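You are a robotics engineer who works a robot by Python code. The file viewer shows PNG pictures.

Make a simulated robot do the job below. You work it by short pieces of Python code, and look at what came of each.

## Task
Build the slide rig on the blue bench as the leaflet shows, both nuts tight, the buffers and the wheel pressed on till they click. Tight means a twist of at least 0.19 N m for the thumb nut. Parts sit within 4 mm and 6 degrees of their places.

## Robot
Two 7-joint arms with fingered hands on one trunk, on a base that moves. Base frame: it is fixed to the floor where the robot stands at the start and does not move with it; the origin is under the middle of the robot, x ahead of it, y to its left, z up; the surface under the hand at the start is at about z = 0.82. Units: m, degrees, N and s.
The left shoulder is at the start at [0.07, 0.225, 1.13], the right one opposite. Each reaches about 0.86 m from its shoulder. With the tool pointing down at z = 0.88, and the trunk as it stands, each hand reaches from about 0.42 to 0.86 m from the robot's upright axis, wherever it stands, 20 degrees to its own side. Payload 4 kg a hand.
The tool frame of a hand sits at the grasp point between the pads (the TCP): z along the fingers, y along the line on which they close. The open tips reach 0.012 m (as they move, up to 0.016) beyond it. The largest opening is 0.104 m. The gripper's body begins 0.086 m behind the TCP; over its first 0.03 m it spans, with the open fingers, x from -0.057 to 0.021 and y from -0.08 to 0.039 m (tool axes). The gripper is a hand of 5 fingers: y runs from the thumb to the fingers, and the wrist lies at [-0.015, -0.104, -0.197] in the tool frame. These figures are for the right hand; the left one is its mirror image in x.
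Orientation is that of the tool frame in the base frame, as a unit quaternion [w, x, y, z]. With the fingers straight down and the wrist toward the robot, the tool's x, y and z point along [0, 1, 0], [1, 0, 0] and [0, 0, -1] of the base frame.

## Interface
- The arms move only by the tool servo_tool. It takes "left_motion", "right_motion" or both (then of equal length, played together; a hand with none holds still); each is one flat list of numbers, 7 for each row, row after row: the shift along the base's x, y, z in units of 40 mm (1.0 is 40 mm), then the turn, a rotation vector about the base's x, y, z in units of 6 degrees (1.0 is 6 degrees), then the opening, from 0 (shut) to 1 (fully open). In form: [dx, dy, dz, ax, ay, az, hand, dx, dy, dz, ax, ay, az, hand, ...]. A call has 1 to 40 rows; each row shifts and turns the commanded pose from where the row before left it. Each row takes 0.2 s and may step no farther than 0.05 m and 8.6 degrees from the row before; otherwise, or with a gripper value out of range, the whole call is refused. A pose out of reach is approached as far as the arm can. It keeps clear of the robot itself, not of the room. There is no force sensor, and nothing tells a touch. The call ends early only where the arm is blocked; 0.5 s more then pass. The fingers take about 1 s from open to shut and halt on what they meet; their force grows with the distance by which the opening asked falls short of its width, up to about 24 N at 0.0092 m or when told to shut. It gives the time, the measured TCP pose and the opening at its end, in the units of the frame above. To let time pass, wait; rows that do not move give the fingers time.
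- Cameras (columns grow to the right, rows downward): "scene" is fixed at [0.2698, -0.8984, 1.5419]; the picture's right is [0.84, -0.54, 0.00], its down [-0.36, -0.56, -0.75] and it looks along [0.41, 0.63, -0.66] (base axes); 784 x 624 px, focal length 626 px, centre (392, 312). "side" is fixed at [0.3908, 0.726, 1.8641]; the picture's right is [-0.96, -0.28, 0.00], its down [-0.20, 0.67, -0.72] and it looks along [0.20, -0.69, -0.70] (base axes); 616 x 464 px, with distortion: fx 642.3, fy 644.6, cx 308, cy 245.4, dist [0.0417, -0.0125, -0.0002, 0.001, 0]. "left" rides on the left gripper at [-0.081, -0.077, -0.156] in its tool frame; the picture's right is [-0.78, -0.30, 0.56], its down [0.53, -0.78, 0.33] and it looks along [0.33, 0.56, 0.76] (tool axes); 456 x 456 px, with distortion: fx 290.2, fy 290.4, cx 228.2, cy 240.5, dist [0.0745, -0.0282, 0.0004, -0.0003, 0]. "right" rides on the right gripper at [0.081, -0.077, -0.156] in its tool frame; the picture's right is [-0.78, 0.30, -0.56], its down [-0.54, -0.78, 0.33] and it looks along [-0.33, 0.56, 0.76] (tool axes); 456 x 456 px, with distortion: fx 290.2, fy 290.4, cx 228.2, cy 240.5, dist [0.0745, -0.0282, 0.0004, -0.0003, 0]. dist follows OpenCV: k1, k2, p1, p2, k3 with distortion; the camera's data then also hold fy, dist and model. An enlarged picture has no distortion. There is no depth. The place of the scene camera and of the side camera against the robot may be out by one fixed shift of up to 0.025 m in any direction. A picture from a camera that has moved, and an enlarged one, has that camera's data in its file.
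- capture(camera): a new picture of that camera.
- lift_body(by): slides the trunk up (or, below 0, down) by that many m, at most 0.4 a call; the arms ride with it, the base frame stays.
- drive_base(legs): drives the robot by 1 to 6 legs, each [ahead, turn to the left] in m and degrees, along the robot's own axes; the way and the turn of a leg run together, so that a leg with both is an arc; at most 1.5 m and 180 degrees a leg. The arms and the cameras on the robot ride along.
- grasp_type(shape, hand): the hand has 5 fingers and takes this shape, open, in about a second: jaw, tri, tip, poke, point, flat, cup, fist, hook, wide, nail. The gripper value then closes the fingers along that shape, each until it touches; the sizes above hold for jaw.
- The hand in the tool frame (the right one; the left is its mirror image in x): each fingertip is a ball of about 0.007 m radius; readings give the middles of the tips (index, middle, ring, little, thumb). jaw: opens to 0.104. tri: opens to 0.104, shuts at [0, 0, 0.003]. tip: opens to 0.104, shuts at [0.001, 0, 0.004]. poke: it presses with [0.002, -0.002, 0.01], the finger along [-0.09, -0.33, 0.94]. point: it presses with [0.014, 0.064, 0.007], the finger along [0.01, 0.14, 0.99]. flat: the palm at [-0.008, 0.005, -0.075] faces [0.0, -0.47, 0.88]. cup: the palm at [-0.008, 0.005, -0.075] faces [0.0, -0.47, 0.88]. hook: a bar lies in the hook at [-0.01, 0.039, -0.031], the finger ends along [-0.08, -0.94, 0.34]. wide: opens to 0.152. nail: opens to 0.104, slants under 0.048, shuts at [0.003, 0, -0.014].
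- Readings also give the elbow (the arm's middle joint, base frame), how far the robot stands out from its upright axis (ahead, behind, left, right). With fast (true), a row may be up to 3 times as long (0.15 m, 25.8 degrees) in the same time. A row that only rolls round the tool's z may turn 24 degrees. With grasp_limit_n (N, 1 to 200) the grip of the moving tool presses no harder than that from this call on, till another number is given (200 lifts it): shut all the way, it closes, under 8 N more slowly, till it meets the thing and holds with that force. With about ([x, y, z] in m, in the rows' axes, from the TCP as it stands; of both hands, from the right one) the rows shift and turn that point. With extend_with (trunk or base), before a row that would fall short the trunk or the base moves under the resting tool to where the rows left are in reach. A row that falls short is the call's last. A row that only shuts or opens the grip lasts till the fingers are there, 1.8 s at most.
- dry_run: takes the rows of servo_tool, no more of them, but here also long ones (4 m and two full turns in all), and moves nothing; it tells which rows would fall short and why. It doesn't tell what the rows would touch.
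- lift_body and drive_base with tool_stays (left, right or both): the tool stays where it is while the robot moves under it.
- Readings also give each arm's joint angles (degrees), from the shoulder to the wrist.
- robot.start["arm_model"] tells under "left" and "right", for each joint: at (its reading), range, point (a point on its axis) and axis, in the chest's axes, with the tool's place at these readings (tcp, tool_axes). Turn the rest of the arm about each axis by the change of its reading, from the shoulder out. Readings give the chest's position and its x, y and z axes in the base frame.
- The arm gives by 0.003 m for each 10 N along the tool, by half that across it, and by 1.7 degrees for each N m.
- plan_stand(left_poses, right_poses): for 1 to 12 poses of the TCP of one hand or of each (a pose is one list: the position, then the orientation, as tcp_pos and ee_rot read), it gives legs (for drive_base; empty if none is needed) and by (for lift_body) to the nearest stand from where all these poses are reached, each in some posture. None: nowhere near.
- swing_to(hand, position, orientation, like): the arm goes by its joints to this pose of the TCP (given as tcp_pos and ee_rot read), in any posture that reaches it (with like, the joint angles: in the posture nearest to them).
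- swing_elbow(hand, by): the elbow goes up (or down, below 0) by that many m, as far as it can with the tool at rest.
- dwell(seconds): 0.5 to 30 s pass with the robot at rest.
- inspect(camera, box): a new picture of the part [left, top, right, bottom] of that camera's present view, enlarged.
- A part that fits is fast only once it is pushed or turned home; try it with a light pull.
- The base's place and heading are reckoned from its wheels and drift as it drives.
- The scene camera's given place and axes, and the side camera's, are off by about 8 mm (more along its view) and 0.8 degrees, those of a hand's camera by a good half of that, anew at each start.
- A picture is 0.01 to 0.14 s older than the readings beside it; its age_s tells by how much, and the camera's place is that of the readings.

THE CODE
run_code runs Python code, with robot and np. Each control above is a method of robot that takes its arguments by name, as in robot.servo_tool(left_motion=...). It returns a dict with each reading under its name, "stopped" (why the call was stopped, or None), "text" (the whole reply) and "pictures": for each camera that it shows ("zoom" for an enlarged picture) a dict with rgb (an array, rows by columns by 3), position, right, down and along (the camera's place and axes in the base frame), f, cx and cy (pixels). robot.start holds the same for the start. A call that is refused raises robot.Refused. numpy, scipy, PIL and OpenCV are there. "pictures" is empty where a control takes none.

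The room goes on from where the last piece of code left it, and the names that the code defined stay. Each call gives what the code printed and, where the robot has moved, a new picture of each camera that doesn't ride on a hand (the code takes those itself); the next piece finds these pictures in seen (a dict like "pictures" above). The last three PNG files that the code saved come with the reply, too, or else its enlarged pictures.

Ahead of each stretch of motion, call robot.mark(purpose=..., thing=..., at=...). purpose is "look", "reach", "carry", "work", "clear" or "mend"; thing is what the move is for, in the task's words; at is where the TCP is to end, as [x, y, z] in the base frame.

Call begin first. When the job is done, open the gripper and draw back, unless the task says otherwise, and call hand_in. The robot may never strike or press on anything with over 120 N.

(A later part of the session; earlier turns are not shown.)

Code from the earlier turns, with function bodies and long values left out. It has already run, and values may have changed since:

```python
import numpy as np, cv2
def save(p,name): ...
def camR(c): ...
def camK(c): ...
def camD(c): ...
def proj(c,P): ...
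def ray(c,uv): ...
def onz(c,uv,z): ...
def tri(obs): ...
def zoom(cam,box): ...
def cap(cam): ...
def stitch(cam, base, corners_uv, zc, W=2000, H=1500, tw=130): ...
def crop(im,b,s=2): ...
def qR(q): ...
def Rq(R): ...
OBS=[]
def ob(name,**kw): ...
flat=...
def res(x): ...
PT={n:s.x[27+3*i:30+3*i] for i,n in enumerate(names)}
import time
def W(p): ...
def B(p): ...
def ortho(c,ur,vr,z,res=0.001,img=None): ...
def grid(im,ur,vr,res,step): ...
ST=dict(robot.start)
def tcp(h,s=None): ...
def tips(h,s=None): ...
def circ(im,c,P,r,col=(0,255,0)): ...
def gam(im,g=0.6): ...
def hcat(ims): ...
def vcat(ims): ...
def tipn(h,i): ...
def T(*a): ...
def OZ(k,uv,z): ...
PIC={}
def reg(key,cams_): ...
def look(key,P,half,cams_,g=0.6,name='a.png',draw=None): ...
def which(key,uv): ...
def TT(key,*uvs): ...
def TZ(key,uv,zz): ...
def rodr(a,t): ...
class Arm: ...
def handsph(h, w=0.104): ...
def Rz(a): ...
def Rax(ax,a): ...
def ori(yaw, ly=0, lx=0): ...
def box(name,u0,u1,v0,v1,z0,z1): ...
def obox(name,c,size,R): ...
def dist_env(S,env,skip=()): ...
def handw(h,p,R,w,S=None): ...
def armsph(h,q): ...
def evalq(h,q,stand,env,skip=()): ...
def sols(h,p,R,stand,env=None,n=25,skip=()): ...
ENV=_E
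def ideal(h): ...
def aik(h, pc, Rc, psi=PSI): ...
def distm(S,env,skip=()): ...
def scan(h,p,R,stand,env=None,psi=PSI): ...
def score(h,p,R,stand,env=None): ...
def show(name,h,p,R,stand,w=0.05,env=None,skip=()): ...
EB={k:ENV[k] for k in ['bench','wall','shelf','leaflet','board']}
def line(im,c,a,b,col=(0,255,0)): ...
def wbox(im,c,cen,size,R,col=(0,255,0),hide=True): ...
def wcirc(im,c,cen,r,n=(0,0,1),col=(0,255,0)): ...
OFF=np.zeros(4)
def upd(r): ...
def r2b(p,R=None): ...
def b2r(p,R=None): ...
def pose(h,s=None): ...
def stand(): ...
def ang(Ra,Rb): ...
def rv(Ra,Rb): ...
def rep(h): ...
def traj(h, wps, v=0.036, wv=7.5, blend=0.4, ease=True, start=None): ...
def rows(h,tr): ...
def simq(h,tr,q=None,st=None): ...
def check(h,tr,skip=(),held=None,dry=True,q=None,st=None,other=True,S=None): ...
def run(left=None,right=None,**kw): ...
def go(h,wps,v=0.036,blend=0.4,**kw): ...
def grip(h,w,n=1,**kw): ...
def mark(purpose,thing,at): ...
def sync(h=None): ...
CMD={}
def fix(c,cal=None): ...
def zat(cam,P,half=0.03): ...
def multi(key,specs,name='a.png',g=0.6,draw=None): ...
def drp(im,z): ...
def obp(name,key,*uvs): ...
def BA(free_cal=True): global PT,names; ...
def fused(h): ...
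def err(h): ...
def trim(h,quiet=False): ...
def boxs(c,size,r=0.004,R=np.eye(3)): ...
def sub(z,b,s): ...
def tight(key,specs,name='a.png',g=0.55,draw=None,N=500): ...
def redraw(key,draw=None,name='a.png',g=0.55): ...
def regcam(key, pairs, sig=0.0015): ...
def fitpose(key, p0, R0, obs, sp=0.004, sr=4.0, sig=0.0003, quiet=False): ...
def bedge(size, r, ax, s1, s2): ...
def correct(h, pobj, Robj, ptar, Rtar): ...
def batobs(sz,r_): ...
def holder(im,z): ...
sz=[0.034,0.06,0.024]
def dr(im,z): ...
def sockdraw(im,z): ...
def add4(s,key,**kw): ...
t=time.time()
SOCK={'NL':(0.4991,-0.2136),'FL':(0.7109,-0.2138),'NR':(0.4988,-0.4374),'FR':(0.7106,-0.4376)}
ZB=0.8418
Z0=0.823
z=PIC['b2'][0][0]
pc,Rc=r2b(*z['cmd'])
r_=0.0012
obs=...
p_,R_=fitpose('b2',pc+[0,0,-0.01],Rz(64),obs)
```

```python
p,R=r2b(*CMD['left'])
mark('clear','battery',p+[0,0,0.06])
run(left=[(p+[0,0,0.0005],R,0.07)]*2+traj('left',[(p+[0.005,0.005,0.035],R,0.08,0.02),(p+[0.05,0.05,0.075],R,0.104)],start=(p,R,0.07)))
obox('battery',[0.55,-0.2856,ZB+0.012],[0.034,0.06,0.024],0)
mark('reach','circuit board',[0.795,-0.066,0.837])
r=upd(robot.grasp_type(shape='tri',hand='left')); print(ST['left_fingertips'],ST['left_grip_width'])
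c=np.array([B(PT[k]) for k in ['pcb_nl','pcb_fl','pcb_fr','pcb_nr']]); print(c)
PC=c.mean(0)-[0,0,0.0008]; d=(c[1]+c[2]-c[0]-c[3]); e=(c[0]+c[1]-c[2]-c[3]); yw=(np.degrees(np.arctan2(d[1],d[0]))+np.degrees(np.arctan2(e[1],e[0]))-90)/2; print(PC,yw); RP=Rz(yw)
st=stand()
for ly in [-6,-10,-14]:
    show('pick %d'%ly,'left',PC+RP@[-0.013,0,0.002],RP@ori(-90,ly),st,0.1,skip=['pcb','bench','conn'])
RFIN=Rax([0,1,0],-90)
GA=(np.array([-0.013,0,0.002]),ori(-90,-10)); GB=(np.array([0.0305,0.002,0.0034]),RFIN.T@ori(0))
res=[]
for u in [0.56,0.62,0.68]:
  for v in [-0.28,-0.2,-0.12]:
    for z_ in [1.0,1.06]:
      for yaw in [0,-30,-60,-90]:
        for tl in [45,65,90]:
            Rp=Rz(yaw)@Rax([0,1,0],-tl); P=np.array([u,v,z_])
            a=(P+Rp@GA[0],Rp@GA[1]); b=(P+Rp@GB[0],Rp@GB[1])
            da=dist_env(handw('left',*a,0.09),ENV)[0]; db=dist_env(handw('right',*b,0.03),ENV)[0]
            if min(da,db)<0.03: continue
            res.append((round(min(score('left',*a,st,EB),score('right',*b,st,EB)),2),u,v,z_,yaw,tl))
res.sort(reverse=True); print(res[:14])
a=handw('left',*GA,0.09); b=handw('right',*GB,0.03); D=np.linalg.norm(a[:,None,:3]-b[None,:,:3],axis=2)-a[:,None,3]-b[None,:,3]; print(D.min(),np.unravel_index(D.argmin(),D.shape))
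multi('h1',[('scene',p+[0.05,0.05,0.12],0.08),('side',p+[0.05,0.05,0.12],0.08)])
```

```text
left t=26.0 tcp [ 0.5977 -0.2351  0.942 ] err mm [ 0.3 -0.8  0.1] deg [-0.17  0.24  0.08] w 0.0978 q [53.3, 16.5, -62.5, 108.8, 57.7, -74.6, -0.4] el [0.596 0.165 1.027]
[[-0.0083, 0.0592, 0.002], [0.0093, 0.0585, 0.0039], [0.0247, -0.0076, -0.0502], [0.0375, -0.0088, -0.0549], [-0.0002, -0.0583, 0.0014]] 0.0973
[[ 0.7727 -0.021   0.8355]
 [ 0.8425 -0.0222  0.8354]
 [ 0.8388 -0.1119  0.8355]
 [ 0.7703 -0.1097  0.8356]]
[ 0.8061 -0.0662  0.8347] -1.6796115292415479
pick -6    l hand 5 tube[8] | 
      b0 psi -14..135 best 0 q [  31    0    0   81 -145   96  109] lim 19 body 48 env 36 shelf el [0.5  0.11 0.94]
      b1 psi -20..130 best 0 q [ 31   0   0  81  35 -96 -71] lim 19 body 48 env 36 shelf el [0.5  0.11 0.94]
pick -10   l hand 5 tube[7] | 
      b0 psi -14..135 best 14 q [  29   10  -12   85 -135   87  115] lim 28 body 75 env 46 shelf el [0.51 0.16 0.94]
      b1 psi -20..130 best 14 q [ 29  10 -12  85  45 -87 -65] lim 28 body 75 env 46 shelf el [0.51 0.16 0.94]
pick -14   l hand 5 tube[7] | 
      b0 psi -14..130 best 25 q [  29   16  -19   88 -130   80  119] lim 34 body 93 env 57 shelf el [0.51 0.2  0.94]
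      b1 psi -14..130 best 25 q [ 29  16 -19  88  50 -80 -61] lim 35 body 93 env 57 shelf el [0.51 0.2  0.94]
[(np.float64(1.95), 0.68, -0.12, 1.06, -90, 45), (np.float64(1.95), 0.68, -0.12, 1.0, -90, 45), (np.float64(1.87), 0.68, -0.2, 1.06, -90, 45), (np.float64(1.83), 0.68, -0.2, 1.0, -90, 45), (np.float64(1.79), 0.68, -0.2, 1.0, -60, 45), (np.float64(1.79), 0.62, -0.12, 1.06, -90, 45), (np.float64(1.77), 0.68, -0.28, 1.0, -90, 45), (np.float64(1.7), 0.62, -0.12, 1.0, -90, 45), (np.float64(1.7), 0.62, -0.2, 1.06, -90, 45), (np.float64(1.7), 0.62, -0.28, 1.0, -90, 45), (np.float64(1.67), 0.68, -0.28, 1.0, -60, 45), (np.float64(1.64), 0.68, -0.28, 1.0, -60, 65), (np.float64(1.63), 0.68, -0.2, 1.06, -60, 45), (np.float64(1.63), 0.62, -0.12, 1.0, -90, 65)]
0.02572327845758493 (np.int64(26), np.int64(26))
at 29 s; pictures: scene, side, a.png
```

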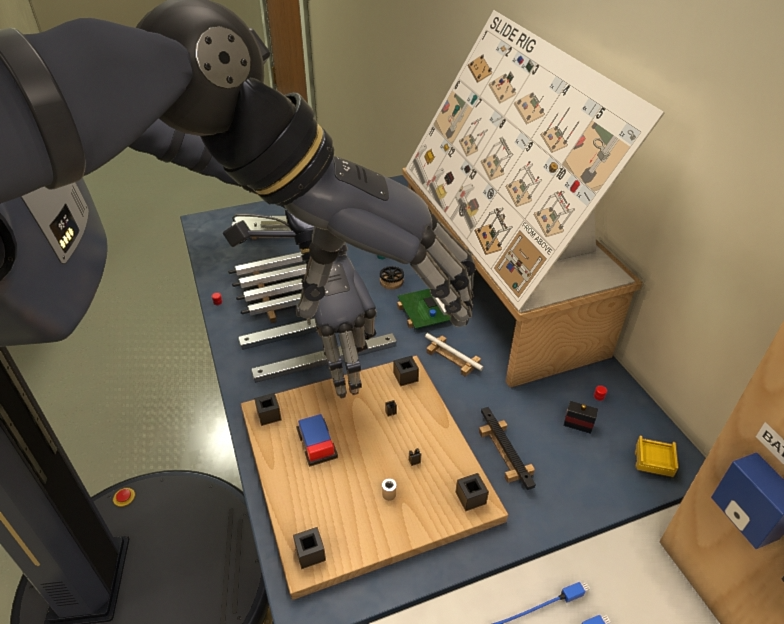

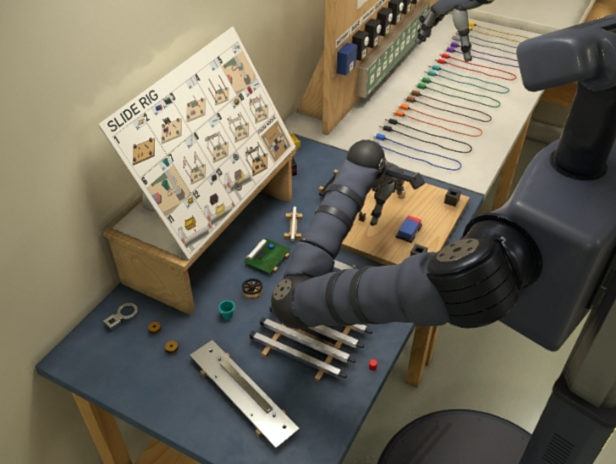

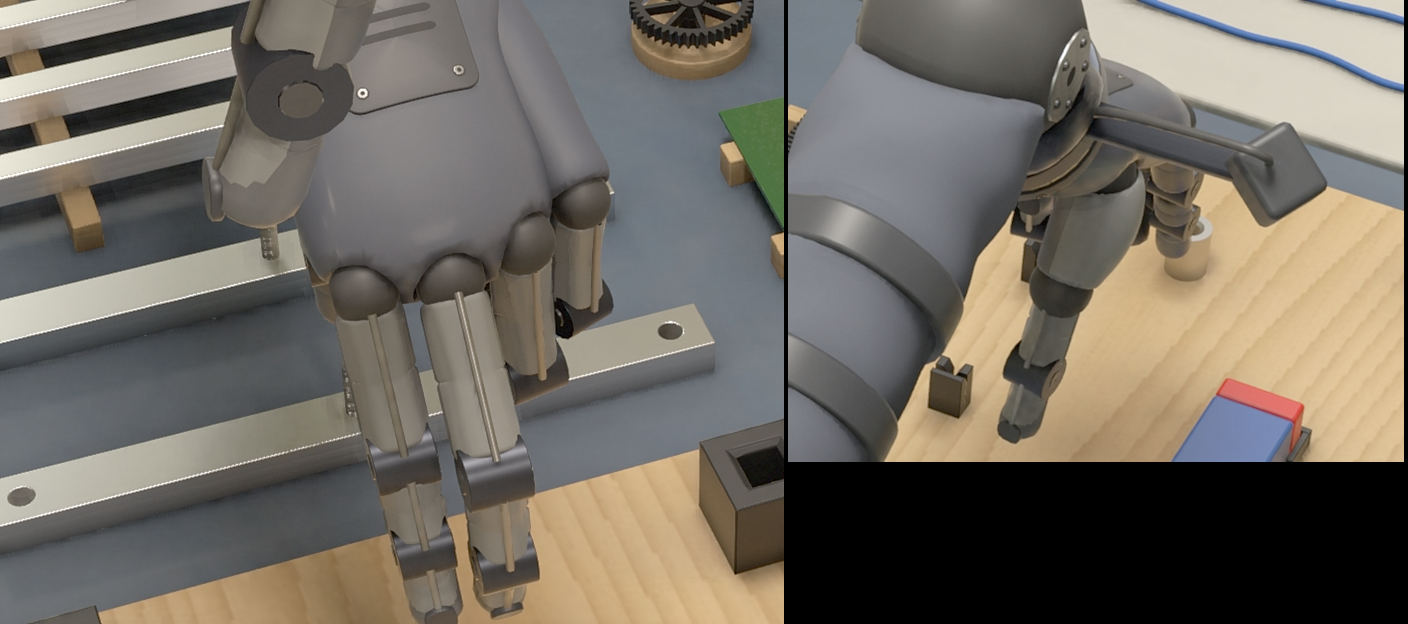

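```python
def handsph(h,w=0.104,shape=None):
    shape=shape or SHAPE.get(h) or ST[h+'_shape']
    S=[]; o=w/2+0.007; k=w/0.104
    def seg(a,b,ra,rb,n):
        for t in np.linspace(0,1,n): S.append(list(np.array(a)*(1-t)+np.array(b)*t)+[ra*(1-t)+rb*t])
    xs={'jaw':[0.006,-0.011,-0.028,-0.043],'tri':[0.0083,-0.009,-0.025,-0.039]}.get(shape,[0.002,-0.011,-0.025,-0.039])
    nf={'jaw':4,'tri':2,'wide':4}.get(shape,1)
    for i,(x,zt,zk) in enumerate(zip(xs,[0.003,0.004,0,-0.016],[-0.082,-0.082,-0.084,-0.088])):
        m=([0.009,-0.011,-0.029,-0.046][i],0.026,zk)
        if i<nf: pip=(x,0.036+0.02*k,zk+0.043-0.008*k); tp=(x,o,zt); seg(m,pip,0.011,0.0095,4); seg(pip,tp,0.0095,0.007,5)
        else: pip=(x-0.003,0.026,zk+0.042); seg(m,pip,0.011,0.0095,4); seg(pip,(x,0.002,zk+0.048),0.0095,0.0085,4); S.append([x,-0.008,zk+0.034,0.007])
    seg((0,-0.036,-0.105),(0,-0.028-0.022*k,-0.055),0.017,0.011,4); seg((0,-0.028-0.022*k,-0.055),(0,-o,0.002),0.011,0.007,6)
    for x in [0.002,-0.018,-0.038]: seg((x*0.7-0.004,-0.045,-0.122),(x,0.018,-0.088),0.022,0.017,5)
    seg((-0.015,-0.108,-0.202),(-0.015,-0.072,-0.154),0.038,0.04,3)
    seg((0.085,-0.083,-0.165),(0.04,-0.082,-0.17),0.022,0.012,3)
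    S=np.array(S)
    if h=='left': S[:,0]*=-1
    return S
SHAPE={'right':'tri'}
GA=(np.array([-0.007,0.0015,0.002]),ori(-90,-10))
pA,RA=PC+RP@GA[0],RP@GA[1]
for k in ['shelf','leaflet','tube','bench','wheel']: print(k,dist_env(handw('left',pA,RA,0.1),{k:ENV[k]}))
t1=traj('left',[([0.68,-0.12,0.92],RA,0.104),(pA+[-0.018,0,0.03],RA,0.102,0.025)])
Q=check('left',t1,dry=False)
t2=traj('left',[(pA+[-0.002,0,0.012],RA,0.1,0.012),(pA,RA,0.1,0.006)],start=t1[-1]); Q=check('left',t2,q=Q[-1],dry=False,skip=['pcb','conn']); qA=Q[-1]
heldA=boxs(GA[1].T@(-GA[0]),[0.07,0.09,0.002],0.001,GA[1].T)
for P,yaw,tl in [([0.66,-0.2,1.0],-60,65),([0.66,-0.2,1.02],-40,60),([0.66,-0.2,1.04],-20,70),([0.64,-0.22,1.04],-30,75)]:
    P=np.array(P); Rp=Rz(yaw)@Rax([0,1,0],-tl); print(P,yaw,tl)
    t3=traj('left',[(pA+[-0.008,0,0.02],RA,0.085,0.012),(pA+[-0.07,-0.02,0.075],RA,None),(P+Rp@GA[0],Rp@GA[1])],start=t2[-1]); check('left',t3,q=qA,dry=False,skip=['pcb','conn'],held=heldA)
    pB,RBB=P+Rp@GB[0],Rp@GB[1]; Pf=np.array([0.6657,-0.3155,ZB+0.035])
    t4=traj('right',[(pB-0.07*RBB[:,2],RBB,0.035),(pB,RBB,0.035),(pB-0.03*RBB[:,2],RBB,0.01),(Pf+RFIN@GB[0]+[0,0,0.05],ori(0)),(Pf+RFIN@GB[0],ori(0))]); check('right',t4,dry=False)
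```

```text
shelf (np.float64(0.015870576496026443), 'shelf', np.int64(57))
leaflet (np.float64(0.020391597753799638), 'leaflet', np.int64(63))
tube (np.float64(0.007091556633392086), 'tube', np.int64(7))
bench (np.float64(0.0026110417582059847), 'bench', np.int64(8))
wheel (np.float64(0.012558881793351073), 'wheel', np.int64(45))
left 12 rows; ik True hand (19, 10, 'tube', 17) arm (90, 11, 'shelf') held None other (252, 0) lim (32, 2) body (121, 0) qend [ 49.  38. -56.  91.  75. -61. -43.]
left 7 rows; ik True hand (3, 5, 'bench', 8) arm (61, 6, 'shelf') held None other (451, 0) lim (53, 0) body (166, 5) qend [ 49.  35. -56.  84.  76. -59. -49.]
[ 0.66 -0.2   1.  ] -60 65
left 18 rows; ik True hand (4, 0, 'bench', 8) arm (62, 0, 'shelf') held (13, 0, 'bench') other (284, 17) lim (27, 11) body (166, 0) qend [  38.   39.  -53.  113.  104.  -36. -130.]
right 23 rows; ik False hand (45, 22, 'slotL', 8) arm (224, 22, 'battery') held None other (-9, 22) lim (1, 4) body (166, 5) qend [-65. 146.  37. 119.  39. -41. 100.]
[ 0.66 -0.2   1.02] -40 60
left 16 rows; ik True hand (4, 0, 'bench', 8) arm (62, 0, 'shelf') held (13, 0, 'bench') other (264, 15) lim (17, 13) body (161, 15) qend [ 45.  41. -63. 127.  43. -31. -61.]
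right 21 rows; ik False hand (45, 20, 'slotL', 8) arm (224, 20, 'battery') held None other (-9, 20) lim (1, 4) body (165, 5) qend [-65. 146.  37. 119.  39. -41. 100.]
[ 0.66 -0.2   1.04] -20 70
left 17 rows; ik True hand (4, 0, 'bench', 8) arm (62, 0, 'shelf') held (12, 0, 'bench') other (250, 16) lim (11, 13) body (101, 16) qend [ 38.  31. -68. 133.  -8. -50. -30.]
right 20 rows; ik False hand (45, 19, 'slotL', 8) arm (224, 19, 'battery') held None other (-9, 19) lim (1, 4) body (165, 6) qend [-65. 146.  37. 119.  39. -41. 100.]
[ 0.64 -0.22  1.04] -30 75
left 18 rows; ik True hand (4, 0, 'bench', 8) arm (62, 0, 'shelf') held (12, 0, 'bench') other (236, 17) lim (12, 14) body (104, 16) qend [ 34.  32. -65. 131.  -4. -35. -39.]
right 19 rows; ik False hand (45, 18, 'slotL', 8) arm (224, 18, 'battery') held None other (-9, 13) lim (1, 4) body (165, 6) qend [-65. 146.  37. 119.  39. -41. 100.]
at 29 s; pictures: none, as the robot has not moved
```

```python
mark('reach','circuit board',pA)
run(left=t1); trim('left'); print(ST['left_fingertips'])
def pcbdraw(im,z,P=None,R=None):
    P=PC if P is None else P; R=RP if R is None else R
    wbox(im,z,P,[0.07,0.09,0.0016],R); wbox(im,z,P+R@[0.0275,0,0.004],[0.0085,0.064,0.0066],R)
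def tipdraw(im,z,h): circ(im,z,W([r2b(t) for t in tips(h)[[0,1,4]]]),0.007,(255,255,0))
def dr(im,z): pcbdraw(im,z); tipdraw(im,z,'left')
tight('p1',[('left',PC,0.075),('scene',PC+[0,0,0.02],0.075),('side',PC+[0,0,0.02],0.075)],draw=dr)
```

```text
left t=32.1 tcp [ 0.7823 -0.0659  0.8671] err mm [ 1.1 -1.4  0.4] deg [ 0.1   0.06 -0.08] w 0.0932 q [49.3, 37.5, -55.1, 90.2, 75.1, -61.7, -43.4] el [0.574 0.281 1.042]
left reading-cmd [1.6 0.4 0.7] [ 0.1   0.06 -0.08]
[[-0.0074, 0.0577, 0.0034], [0.0097, 0.0579, 0.004], [0.0246, -0.0066, -0.0547], [0.0363, -0.008, -0.0613], [0.0005, -0.058, 0.0012]]
at 33 s; pictures: scene, side, a.png
```

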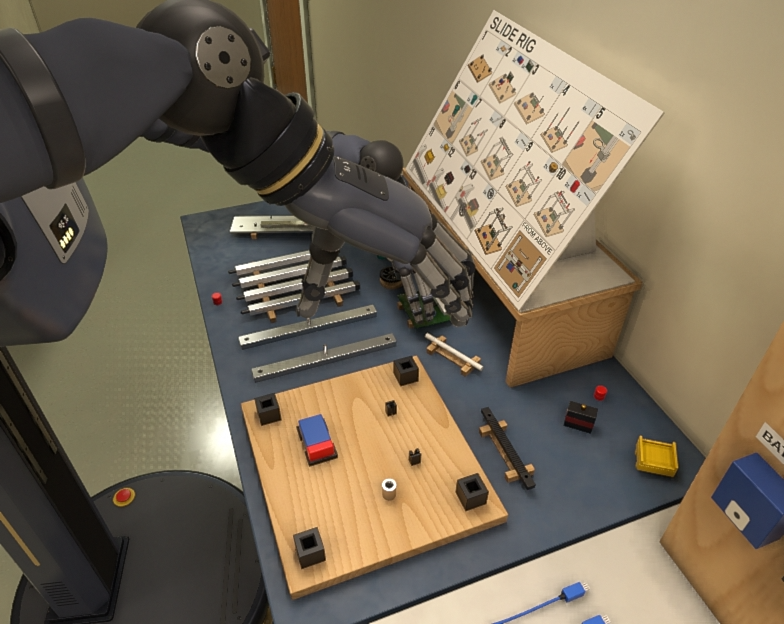

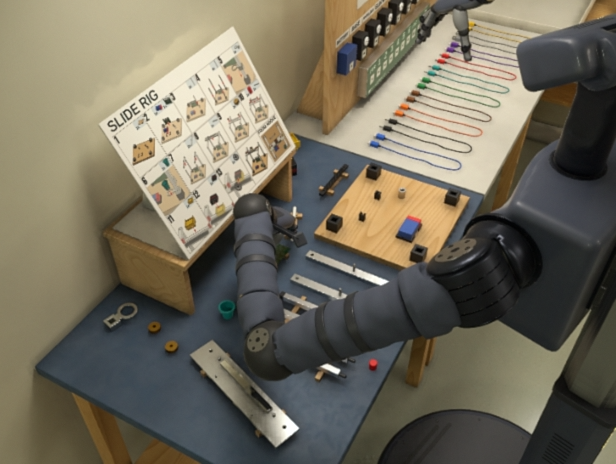

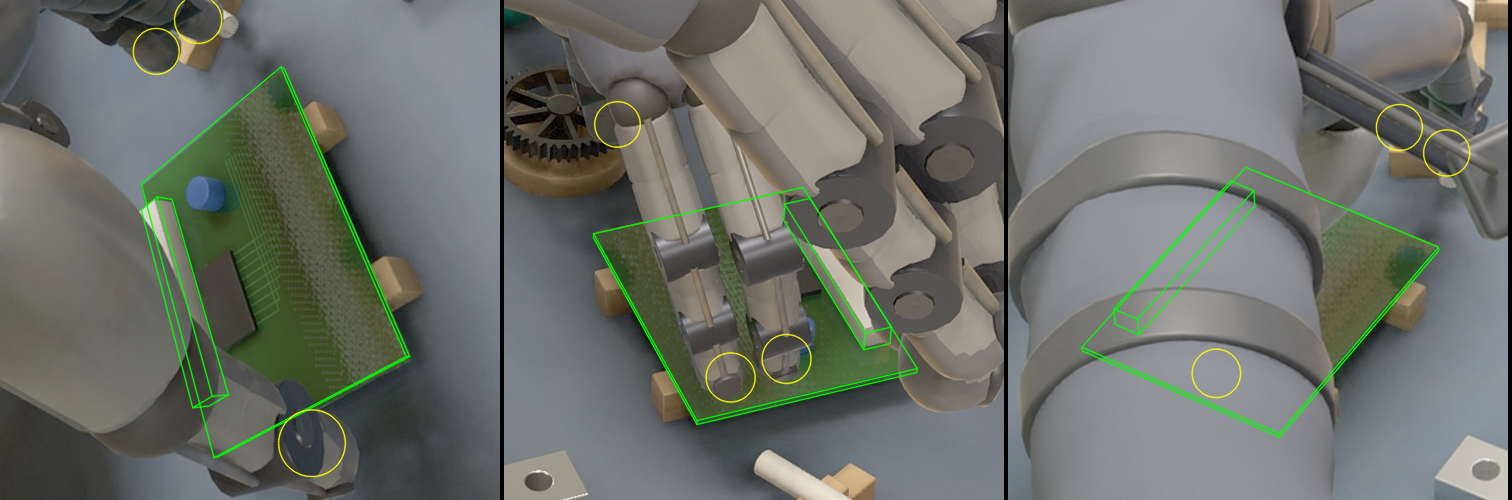

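```python
t2=traj('left',[(pA+[-0.002,0,0.012],RA,0.101,0.012),(pA,RA,0.101,0.006)])
run(left=t2)
grip('left',0.076,grasp_limit_n=12); print(ST['left_fingertips'])
mark('carry','circuit board',[0.66,-0.2,1.0])
go('left',[(pA+[-0.006,0,0.016],RA,None,0.007)]); print(ST['left_fingertips'])
def held_pose(h,G):
    p,R=r2b(*CMD[h]); Ro=R@G[1].T; return p-Ro@G[0],Ro
GA=(np.array([-0.007,0.0,0.002]),ori(-90,-10))
def dr(im,z): pcbdraw(im,z,*held_pose('left',GA)); tipdraw(im,z,'left')
tight('p2',[('left',PC+[0,0,0.016],0.075),('scene',PC+[0,0,0.02],0.065),('side',PC+[0,0,0.02],0.075)],draw=dr)
```

```text
left t=36.4 tcp [ 0.7992 -0.0648  0.8368] err mm [ 0.1 -0.2  0.1] deg [ 0.1   0.06 -0.08] w 0.0932 q [48.3, 34.7, -55.5, 82.9, 75.8, -59.4, -49.2] el [0.577 0.269 1.032]
left t=37.8 tcp [ 0.7981 -0.0645  0.8386] err mm [-1.1  0.   1.9] deg [ 0.22  0.07 -0.07] w 0.0652 q [48.5, 34.8, -55.5, 83.1, 75.6, -59.6, -48.9] el [0.575 0.271 1.031]
[[-0.0082, 0.0412, 0.0049], [0.009, 0.0422, 0.0035], [0.0255, -0.0072, -0.0609], [0.0368, -0.0079, -0.0658], [0.0001, -0.0356, 0.0037]]
left t=39.1 tcp [ 0.7938 -0.0648  0.8522] err mm [ 0.7 -0.2 -0.5] deg [ 0.1   0.06 -0.08] w 0.0749 q [49.0, 35.8, -55.1, 86.0, 75.4, -60.7, -46.7] el [0.577 0.277 1.036]
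[[-0.0092, 0.0449, 0.0039], [0.0084, 0.0453, 0.004], [0.0246, -0.007, -0.0554], [0.0365, -0.0078, -0.0621], [-0.0001, -0.046, 0.0028]]
at 39 s; pictures: scene, side, a.png
```

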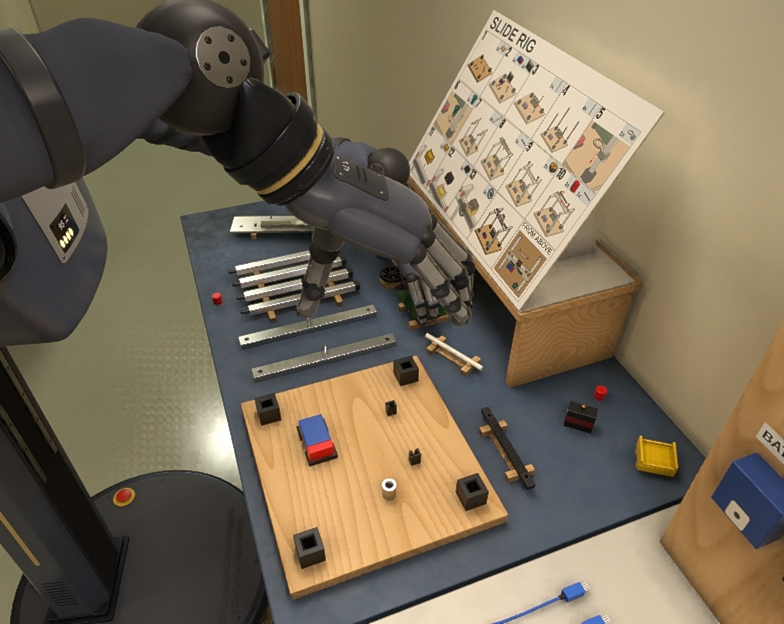

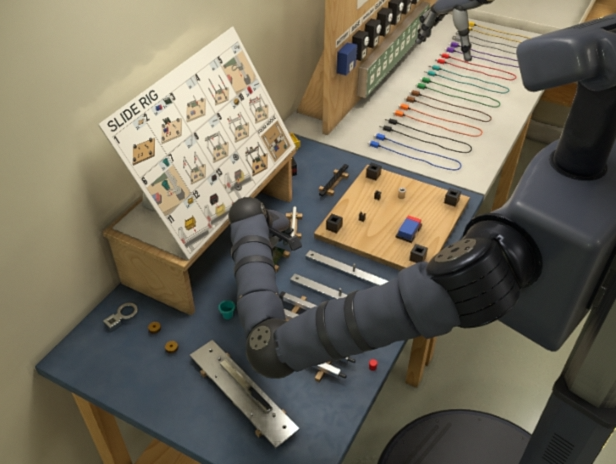

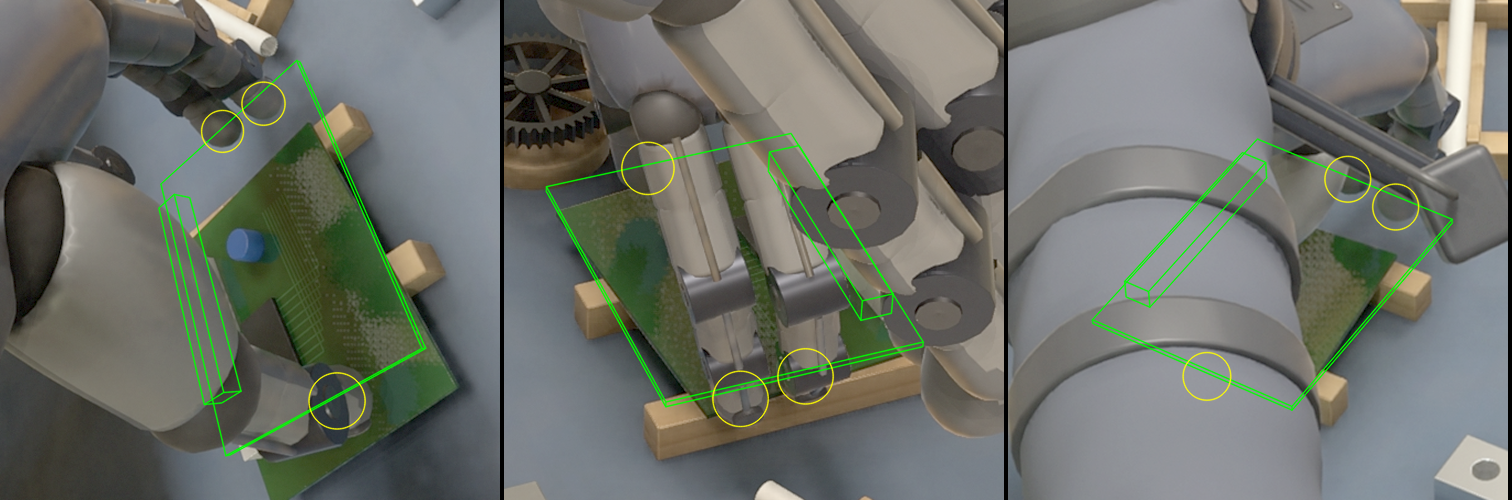

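```python
tight('p3',[('left',PC+[0,0.02,0],0.085),('scene',PC+[0,0.02,0.0],0.065),('side',PC+[0,0.02,0.0],0.075)],N=600)
c=dict(cap('right'),cam='right',off=OFF); print(proj(fix(c),W(PC)))
```

```text
[[-153.8903  110.6116]]
at 39 s; pictures: a.png
```

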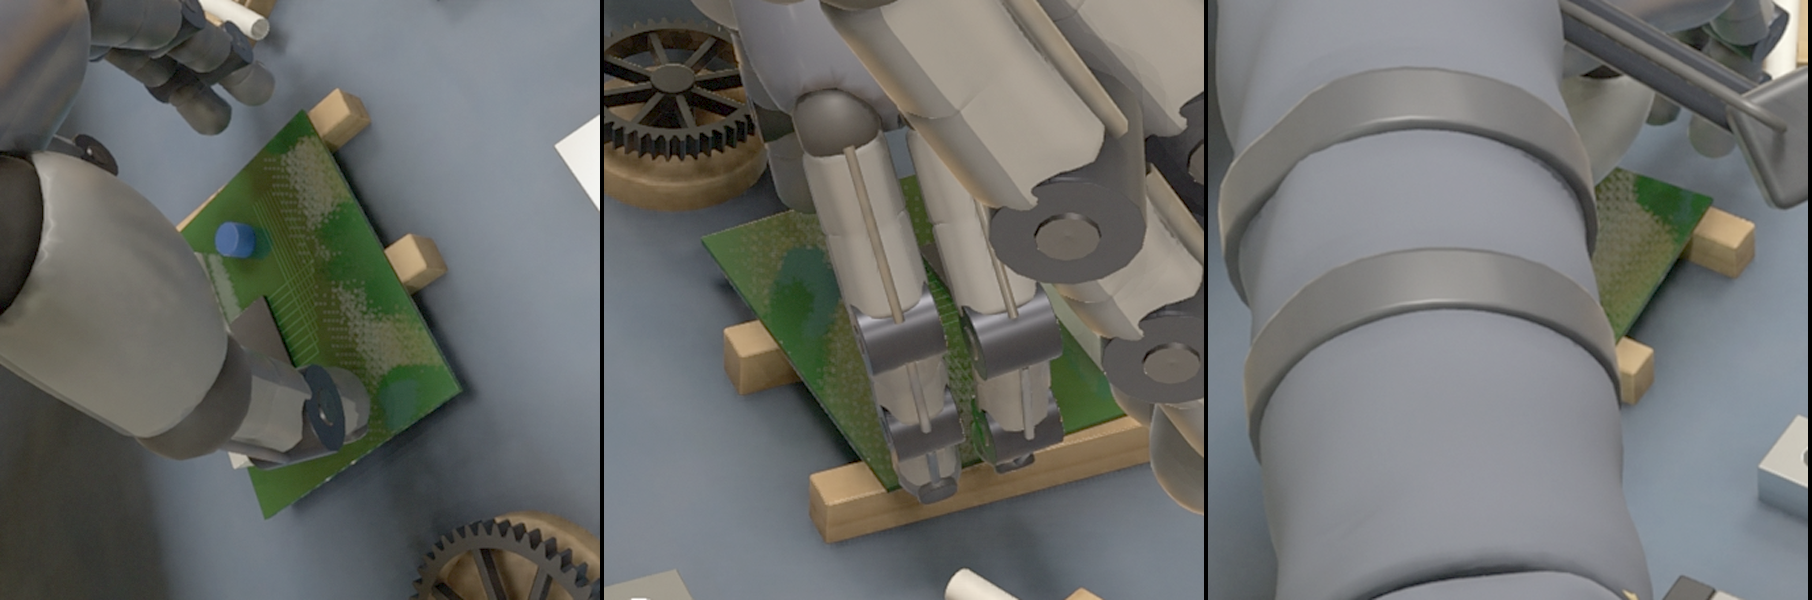

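```python
r0=[('p',[-0.035,-0.045,0.0008],(303,110),(893,490),(1714,200)),('p',[-0.035,0.045,0.0008],(461,389),(702,241)),('p',[0.035,0.045,0.0008],(267,519))]
PC,RP=fitpose('p3',PC+[0,0.02,0],RP,r0,sp=[0.02,0.02,0.002],sr=[0.5,0.5,10],sig=0.0006)
RP=Rz(rv(RP,np.eye(3))[2]); print(rv(RP,np.eye(3)))
print('sticks',TZ('p3',(828,540),Z0),TZ('p3',(812,510),Z0),TZ('p3',(741,394),Z0),TZ('p3',(726,362),Z0),TZ('p3',(824,505),0.834),TT('p3',(824,505),(1754,216)),TT('p3',(811,476),(1741,244)))
obox('pcb',PC,[0.07,0.09,0.002],RP); obox('conn',PC+RP@[0.0275,0,0.004],[0.009,0.065,0.008],RP)
obox('stickR',[0.806,-0.094,0.828],[0.09,0.01,0.011],-1.7); obox('stickL',[0.806,-0.0425,0.828],[0.09,0.01,0.011],-1.7)
GA=(np.array([0.0,0.0265,-0.0005]),ori(0,0,1.5)); pA,RA=PC+RP@GA[0],RP@GA[1]
for k in ['shelf','leaflet','stickL','bench','wheel','bar1']: print(k,dist_env(handw('left',pA,RA,0.082),{k:ENV[k]}))
p,R=r2b(*CMD['left'])
t1=traj('left',[(p+[-0.012,0,0.025],R,0.085,0.02),(pA+[-0.05,-0.02,0.055],ori(-50),0.085),(pA+[-0.012,0,0.04],RA,0.083),(pA+[0,0,0.022],RA,0.083,0.015)])
Q=check('left',t1,dry=False)
GB=(np.array([0.0305,-0.016,0.0034]),RFIN.T@ori(0,-8))
for ly in [0,-8,-15]:
    a=handw('left',*GA,0.075); b=handw('right',GB[0],RFIN.T@ori(0,ly),0.03); D=np.linalg.norm(a[:,None,:3]-b[None,:,:3],axis=2)-a[:,None,3]-b[None,:,3]; print(ly,D.min(),np.unravel_index(D.argmin(),D.shape))
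```

```text
fit p [ 0.8104 -0.0535  0.8332] d mm [ 4.3 -7.2 -1.5] d deg [-0.16  0.23  6.43] sd [0.3 0.3 0.5] [0.4 0.4 0.3] 
  res mm [ 0.7  0.6 -0.1  0.3 -0.7 -0.6 -0.4 -0.  -0.2  0.2  0.6  0.   0.4 -0.5 -0.4 -0.2  0.5 -0.3]
[0.     0.     4.7463]
sticks [ 0.7668 -0.099   0.823 ] [ 0.7672 -0.0893  0.823 ] [ 0.7667 -0.0497  0.823 ] [ 0.7676 -0.0387  0.823 ] [ 0.7653 -0.0997  0.834 ] [ 0.7659 -0.1005  0.8353  1.0351] [ 0.7656 -0.0913  0.8347  0.2547]
shelf (np.float64(0.030338021008276157), 'shelf', np.int64(50))
leaflet (np.float64(0.04951737710723418), 'leaflet', np.int64(50))
stickL (np.float64(-0.0018179556043271712), 'stickL', np.int64(45))
bench (np.float64(-0.00022370202761861583), 'bench', np.int64(45))
wheel (np.float64(0.020426851627752714), 'wheel', np.int64(25))
bar1 (np.float64(0.03139443007999245), 'bar1', np.int64(44))
left 19 rows; ik True hand (11, 0, 'pcb', 8) arm (76, 0, 'shelf') held None other (362, 15) lim (25, 15) body (142, 17) qend [ 39.  28. -50. 100.  13. -88.  64.]
0 0.01703172799147352 (np.int64(5), np.int64(43))
-8 0.01988581221029637 (np.int64(5), np.int64(43))
-15 0.019607789052514674 (np.int64(8), np.int64(8))
at 39 s; pictures: none, as the robot has not moved
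```

```python
obox('stickR',[0.808,-0.096,0.8285],[0.084,0.0105,0.011],-1.7); obox('stickL',[0.808,-0.0455,0.8285],[0.084,0.0105,0.011],-1.7)
PC[2]=0.8342
GA=(np.array([0.0,0.029,0.0]),ori(0,0,-1.0)); pA,RA=PC+RP@GA[0],RP@GA[1]
print(handw('left',pA,RA,0.075)[[8,17,45]])
t1=traj('left',[(p+[-0.012,0,0.025],R,0.085,0.02),(pA+[-0.05,-0.02,0.055],ori(-50),0.085),(pA+[-0.012,0,0.04],RA,0.084),(pA+[0,0,0.022],RA,0.084,0.015)])
Q=check('left',t1,dry=False)
mark('mend','circuit board',pA)
run(left=t1); trim('left'); print(ST['left_fingertips'])
def dr(im,z):
    pcbdraw(im,z); tipdraw(im,z,'left')
    c,h_,R_=ENV['stickL']; wbox(im,z,c,2*h_,R_,(255,128,0))
tight('p4',[('left',PC+[0,0.02,0],0.07),('scene',PC+[0,0.01,0.01],0.06),('side',PC+[0,0.01,0.01],0.07)],draw=dr,N=600)
```

```text
[[ 0.853  -0.0292  0.8304  0.007 ]
 [ 0.8516 -0.0119  0.8294  0.007 ]
 [ 0.7637 -0.0283  0.833   0.007 ]]
left 19 rows; ik True hand (10, 17, 'shelf', 50) arm (76, 0, 'shelf') held None other (364, 15) lim (24, 15) body (144, 17) qend [ 41.  29. -50.  99.  16. -89.  64.]
left t=43.1 tcp [ 0.8091 -0.0265  0.8559] err mm [ 1.1 -1.9 -0.3] deg [-0.18  0.19 -0.12] w 0.0828 q [40.9, 29.0, -49.9, 98.6, 16.6, -88.6, 64.0] el [0.556 0.245 0.995]
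left reading-cmd [ 0.5 -1.2 -0.4] [-0.18  0.19 -0.12]
[[-0.009, 0.0491, 0.0044], [0.0094, 0.0496, 0.004], [0.0246, -0.007, -0.0554], [0.0365, -0.0078, -0.0621], [0.0011, -0.0502, 0.0038]]
at 43 s; pictures: scene, side, a.png
```

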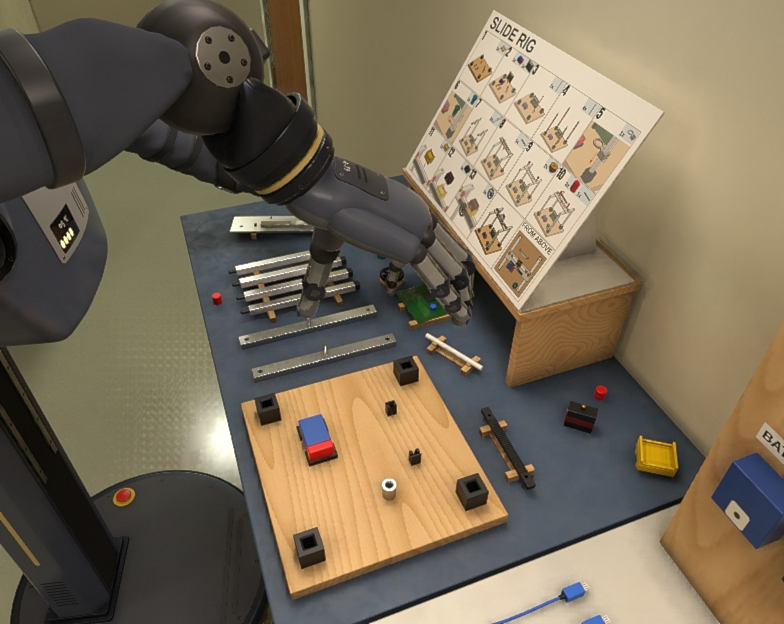

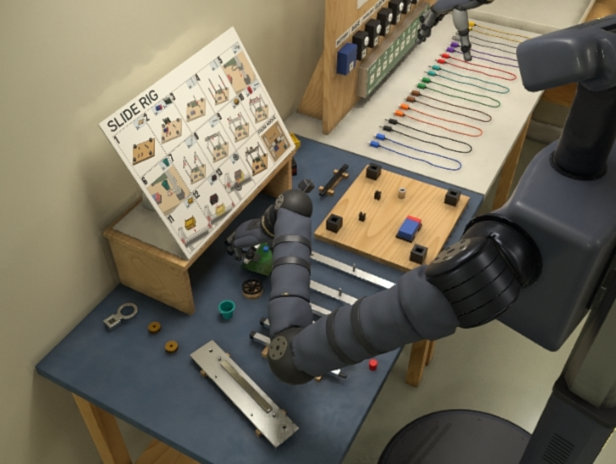

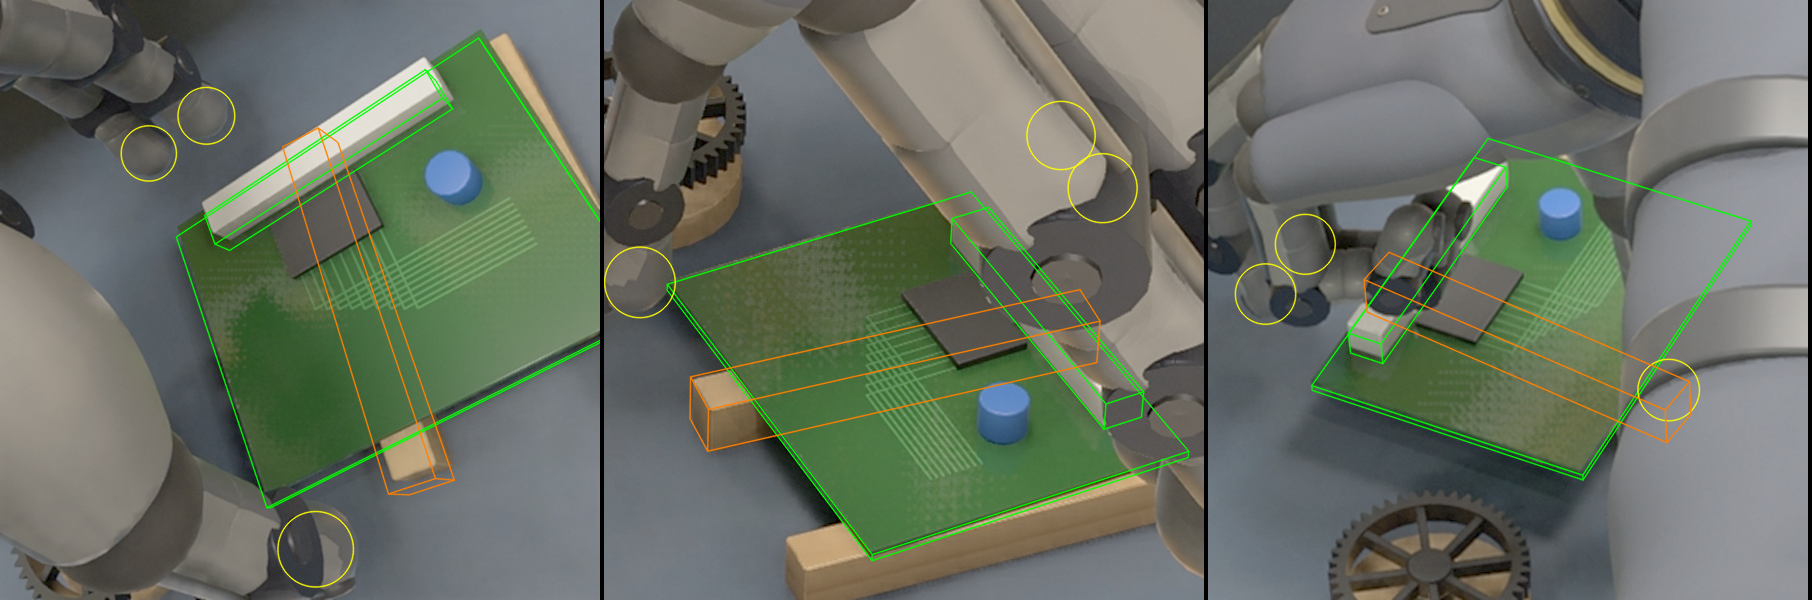

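```python
PC[2]=0.8347
RA=RP@ori(0,0,0.5); pA=np.r_[(PC+RP@[0.0015,0.0285,0])[:2],0.834]
go('left',[(pA+[0,0,0.008],RA,0.083,0.008),(pA,RA,0.082,0.004)]); err('left')
grip('left',0.056,grasp_limit_n=6); print(ST['left_fingertips']); err('left')
def dr(im,z): pcbdraw(im,z); tipdraw(im,z,'left')
tight('p5',[('left',PC+[0,0.02,0],0.07),('scene',PC+[-0.02,0.025,0.01],0.04),('side',PC+[0,0.02,0.01],0.06)],draw=dr,N=550)
```

```text
left t=44.6 tcp [ 0.8105 -0.0253  0.8322] err mm [ 0.9 -0.4 -1.8] deg [0.01 0.18 0.21] w 0.0809 q [38.9, 28.6, -51.0, 96.9, 13.2, -85.3, 65.4] el [0.548 0.246 0.987]
left reading-cmd (bench axes) [[0.9, -0.4, -1.8], [-0.8, -0.7, -0.5], [0.2, -0.1, -0.7]] mean [ 0.1 -0.4 -1. ]
left t=45.7 tcp [ 0.8105 -0.0253  0.8324] err mm [ 0.9 -0.4 -1.6] deg [0.01 0.18 0.21] w 0.0595 q [38.9, 28.6, -51.0, 96.9, 13.2, -85.3, 65.4] el [0.548 0.246 0.987]
[[-0.0083, 0.0375, 0.004], [0.0092, 0.0364, 0.004], [0.025, -0.0073, -0.0606], [0.036, -0.0071, -0.0656], [-0.0001, -0.0367, 0.0038]]
left reading-cmd (bench axes) [[0.9, -0.4, -1.6], [-0.8, -0.7, -0.3], [0.3, -0.2, -0.7]] mean [ 0.1 -0.4 -0.9]
at 46 s; pictures: scene, side, a.png
```

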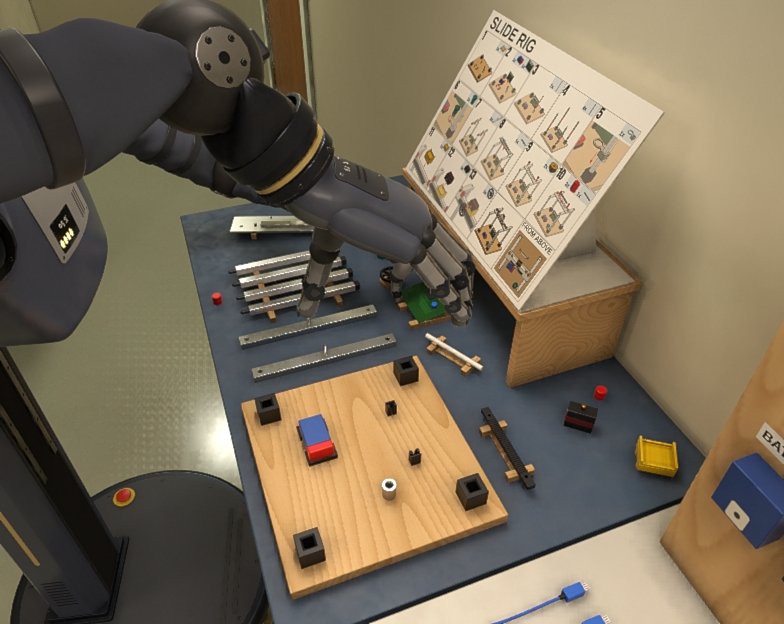

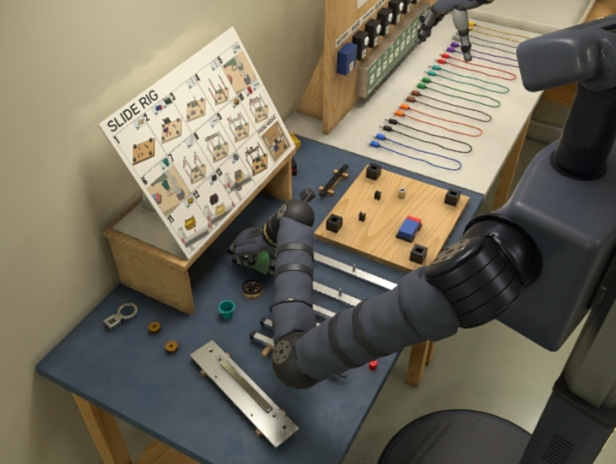

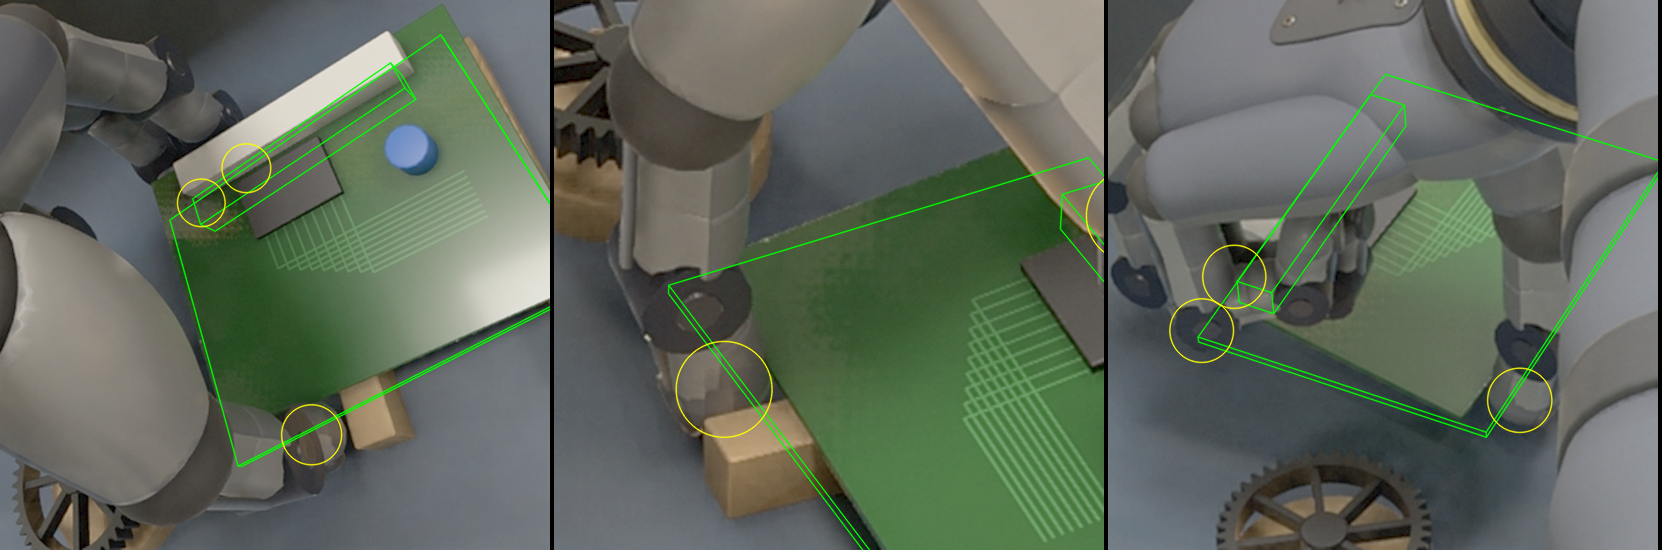

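```python
ps=[0.07,0.09,0.0016]
obs=[('p',[0.035,-0.045,0.0008],(443,5)),('p',[0.035,0.045,0.0008],(152,181)),('p',[-0.035,0.045,0.0008],(1463,417)),
 bedge(ps,0,1,-1,1)+((345,387),(545,300),(755,340),(880,542),(1495,365)),bedge(ps,0,0,1,1)+((200,342),(760,240),(1010,150),(1270,322)),bedge(ps,0,0,-1,1)+((545,160),)]
P_,R_=fitpose('p5',PC+[0,0,0.01],RP,obs,sp=0.02,sr=15,sig=0.0005)
pt,Rt=pose('left')
for nm,x in [('near mid',[-0.035,0.028,0]),('far mid',[0.035,0.028,0]),('nl',[-0.035,0.045,0]),('fl',[0.035,0.045,0]),('nr',[-0.035,-0.045,0]),('fr',[0.035,-0.045,0])]: print(nm,P_+R_@x,'tool',Rt.T@(P_+R_@x-pt))
def dr(im,z): pcbdraw(im,z,P_,R_)
tight('p6',[('left',PC+[0,0.02,0.02],0.07),('scene',PC+[0,0.0,0.01],0.06),('side',PC+[0.01,0.03,0.02],0.05)],draw=dr,N=550,g=0.45)
```

```text
fit p [ 0.8139 -0.0561  0.8401] d mm [ 3.5 -2.6 -4.6] d deg [ 2.54 -7.71 -3.36] sd [0.4 0.2 0.8] [1.  0.6 0.4] 
  res mm [ 0.4 -0.1  0.3 -0.2 -0.2 -0.3  0.6  0.6 -0.2  0.1  0.   0.1  0.4 -0.8 -0.2  0.8  0.4  0.6 -1.8]
near mid [ 0.7785 -0.0289  0.8364] tool [-0.0008 -0.0321 -0.0042]
far mid [ 0.8479 -0.0274  0.8459] tool [-0.0053  0.0371 -0.0133]
nl [ 0.7781 -0.0119  0.837 ] tool [ 0.0162 -0.0311 -0.0048]
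fl [ 0.8474 -0.0104  0.8466] tool [ 0.0117  0.0382 -0.014 ]
nr [ 0.7805 -0.1018  0.8337] tool [-0.0736 -0.0365 -0.0015]
fr [ 0.8498 -0.1003  0.8433] tool [-0.0781  0.0328 -0.0107]
at 46 s; pictures: a.png
```

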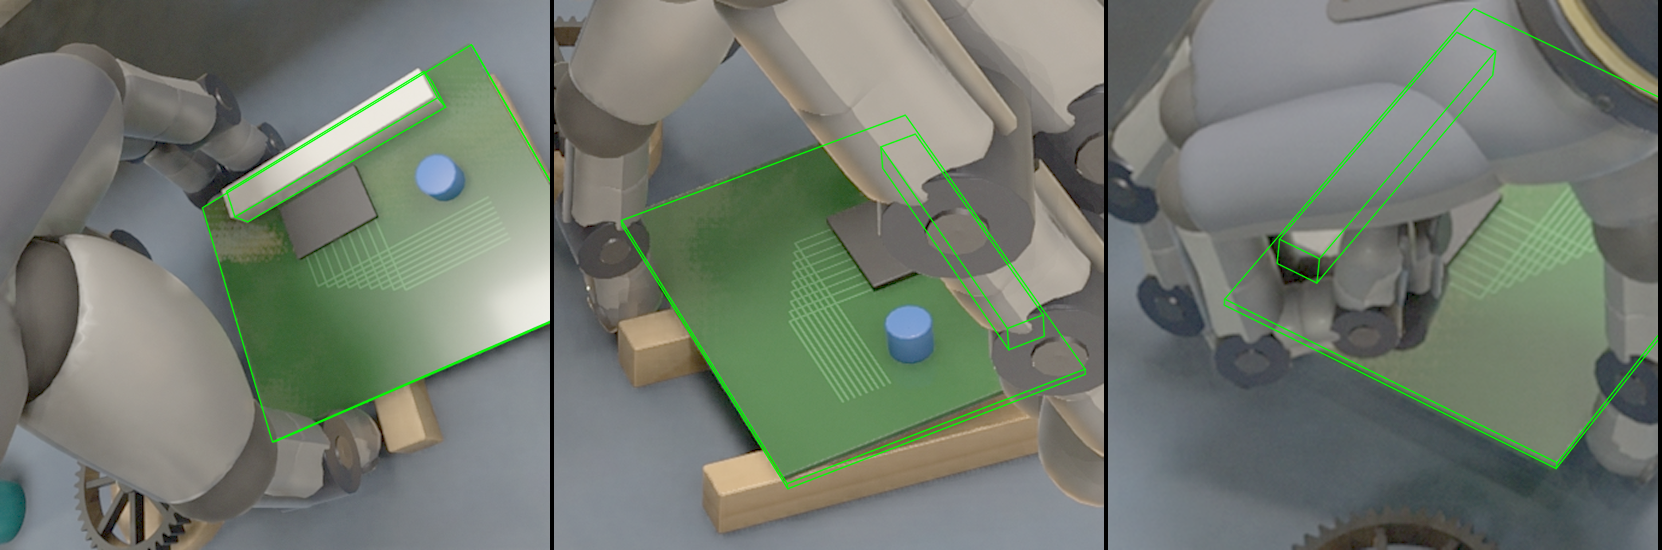

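```python
def setheld(h,P,R):
    p,Rt=r2b(*CMD[h]); return (R.T@(p-P),R.T@Rt)
GA=setheld('left',P_,R_)
mark('carry','circuit board',[0.66,-0.2,1.0])
p,R=r2b(*CMD['left'])
go('left',[(p+[-0.004,0,0.02],R,None,0.006)]); print(ST['left_fingertips'])
def dr(im,z): pcbdraw(im,z,*held_pose('left',GA))
tight('p6',[('left',PC+[0,0.02,0.03],0.07),('scene',PC+[0,0.0,0.03],0.06),('side',PC+[0.01,0.02,0.03],0.06)],draw=dr,N=500,g=0.5)
```

```text
left t=47.4 tcp [ 0.8068 -0.0254  0.8542] err mm [ 1.2 -0.4  0.2] deg [0.01 0.18 0.21] w 0.0566 q [39.9, 29.0, -50.1, 99.5, 14.3, -88.4, 64.8] el [0.55  0.248 0.989]
[[-0.0097, 0.0363, 0.0036], [0.0088, 0.0326, 0.004], [0.0253, -0.0048, -0.0631], [0.0362, -0.0073, -0.0691], [-0.0001, -0.0367, 0.0038]]
at 47 s; pictures: scene, side, a.png
```

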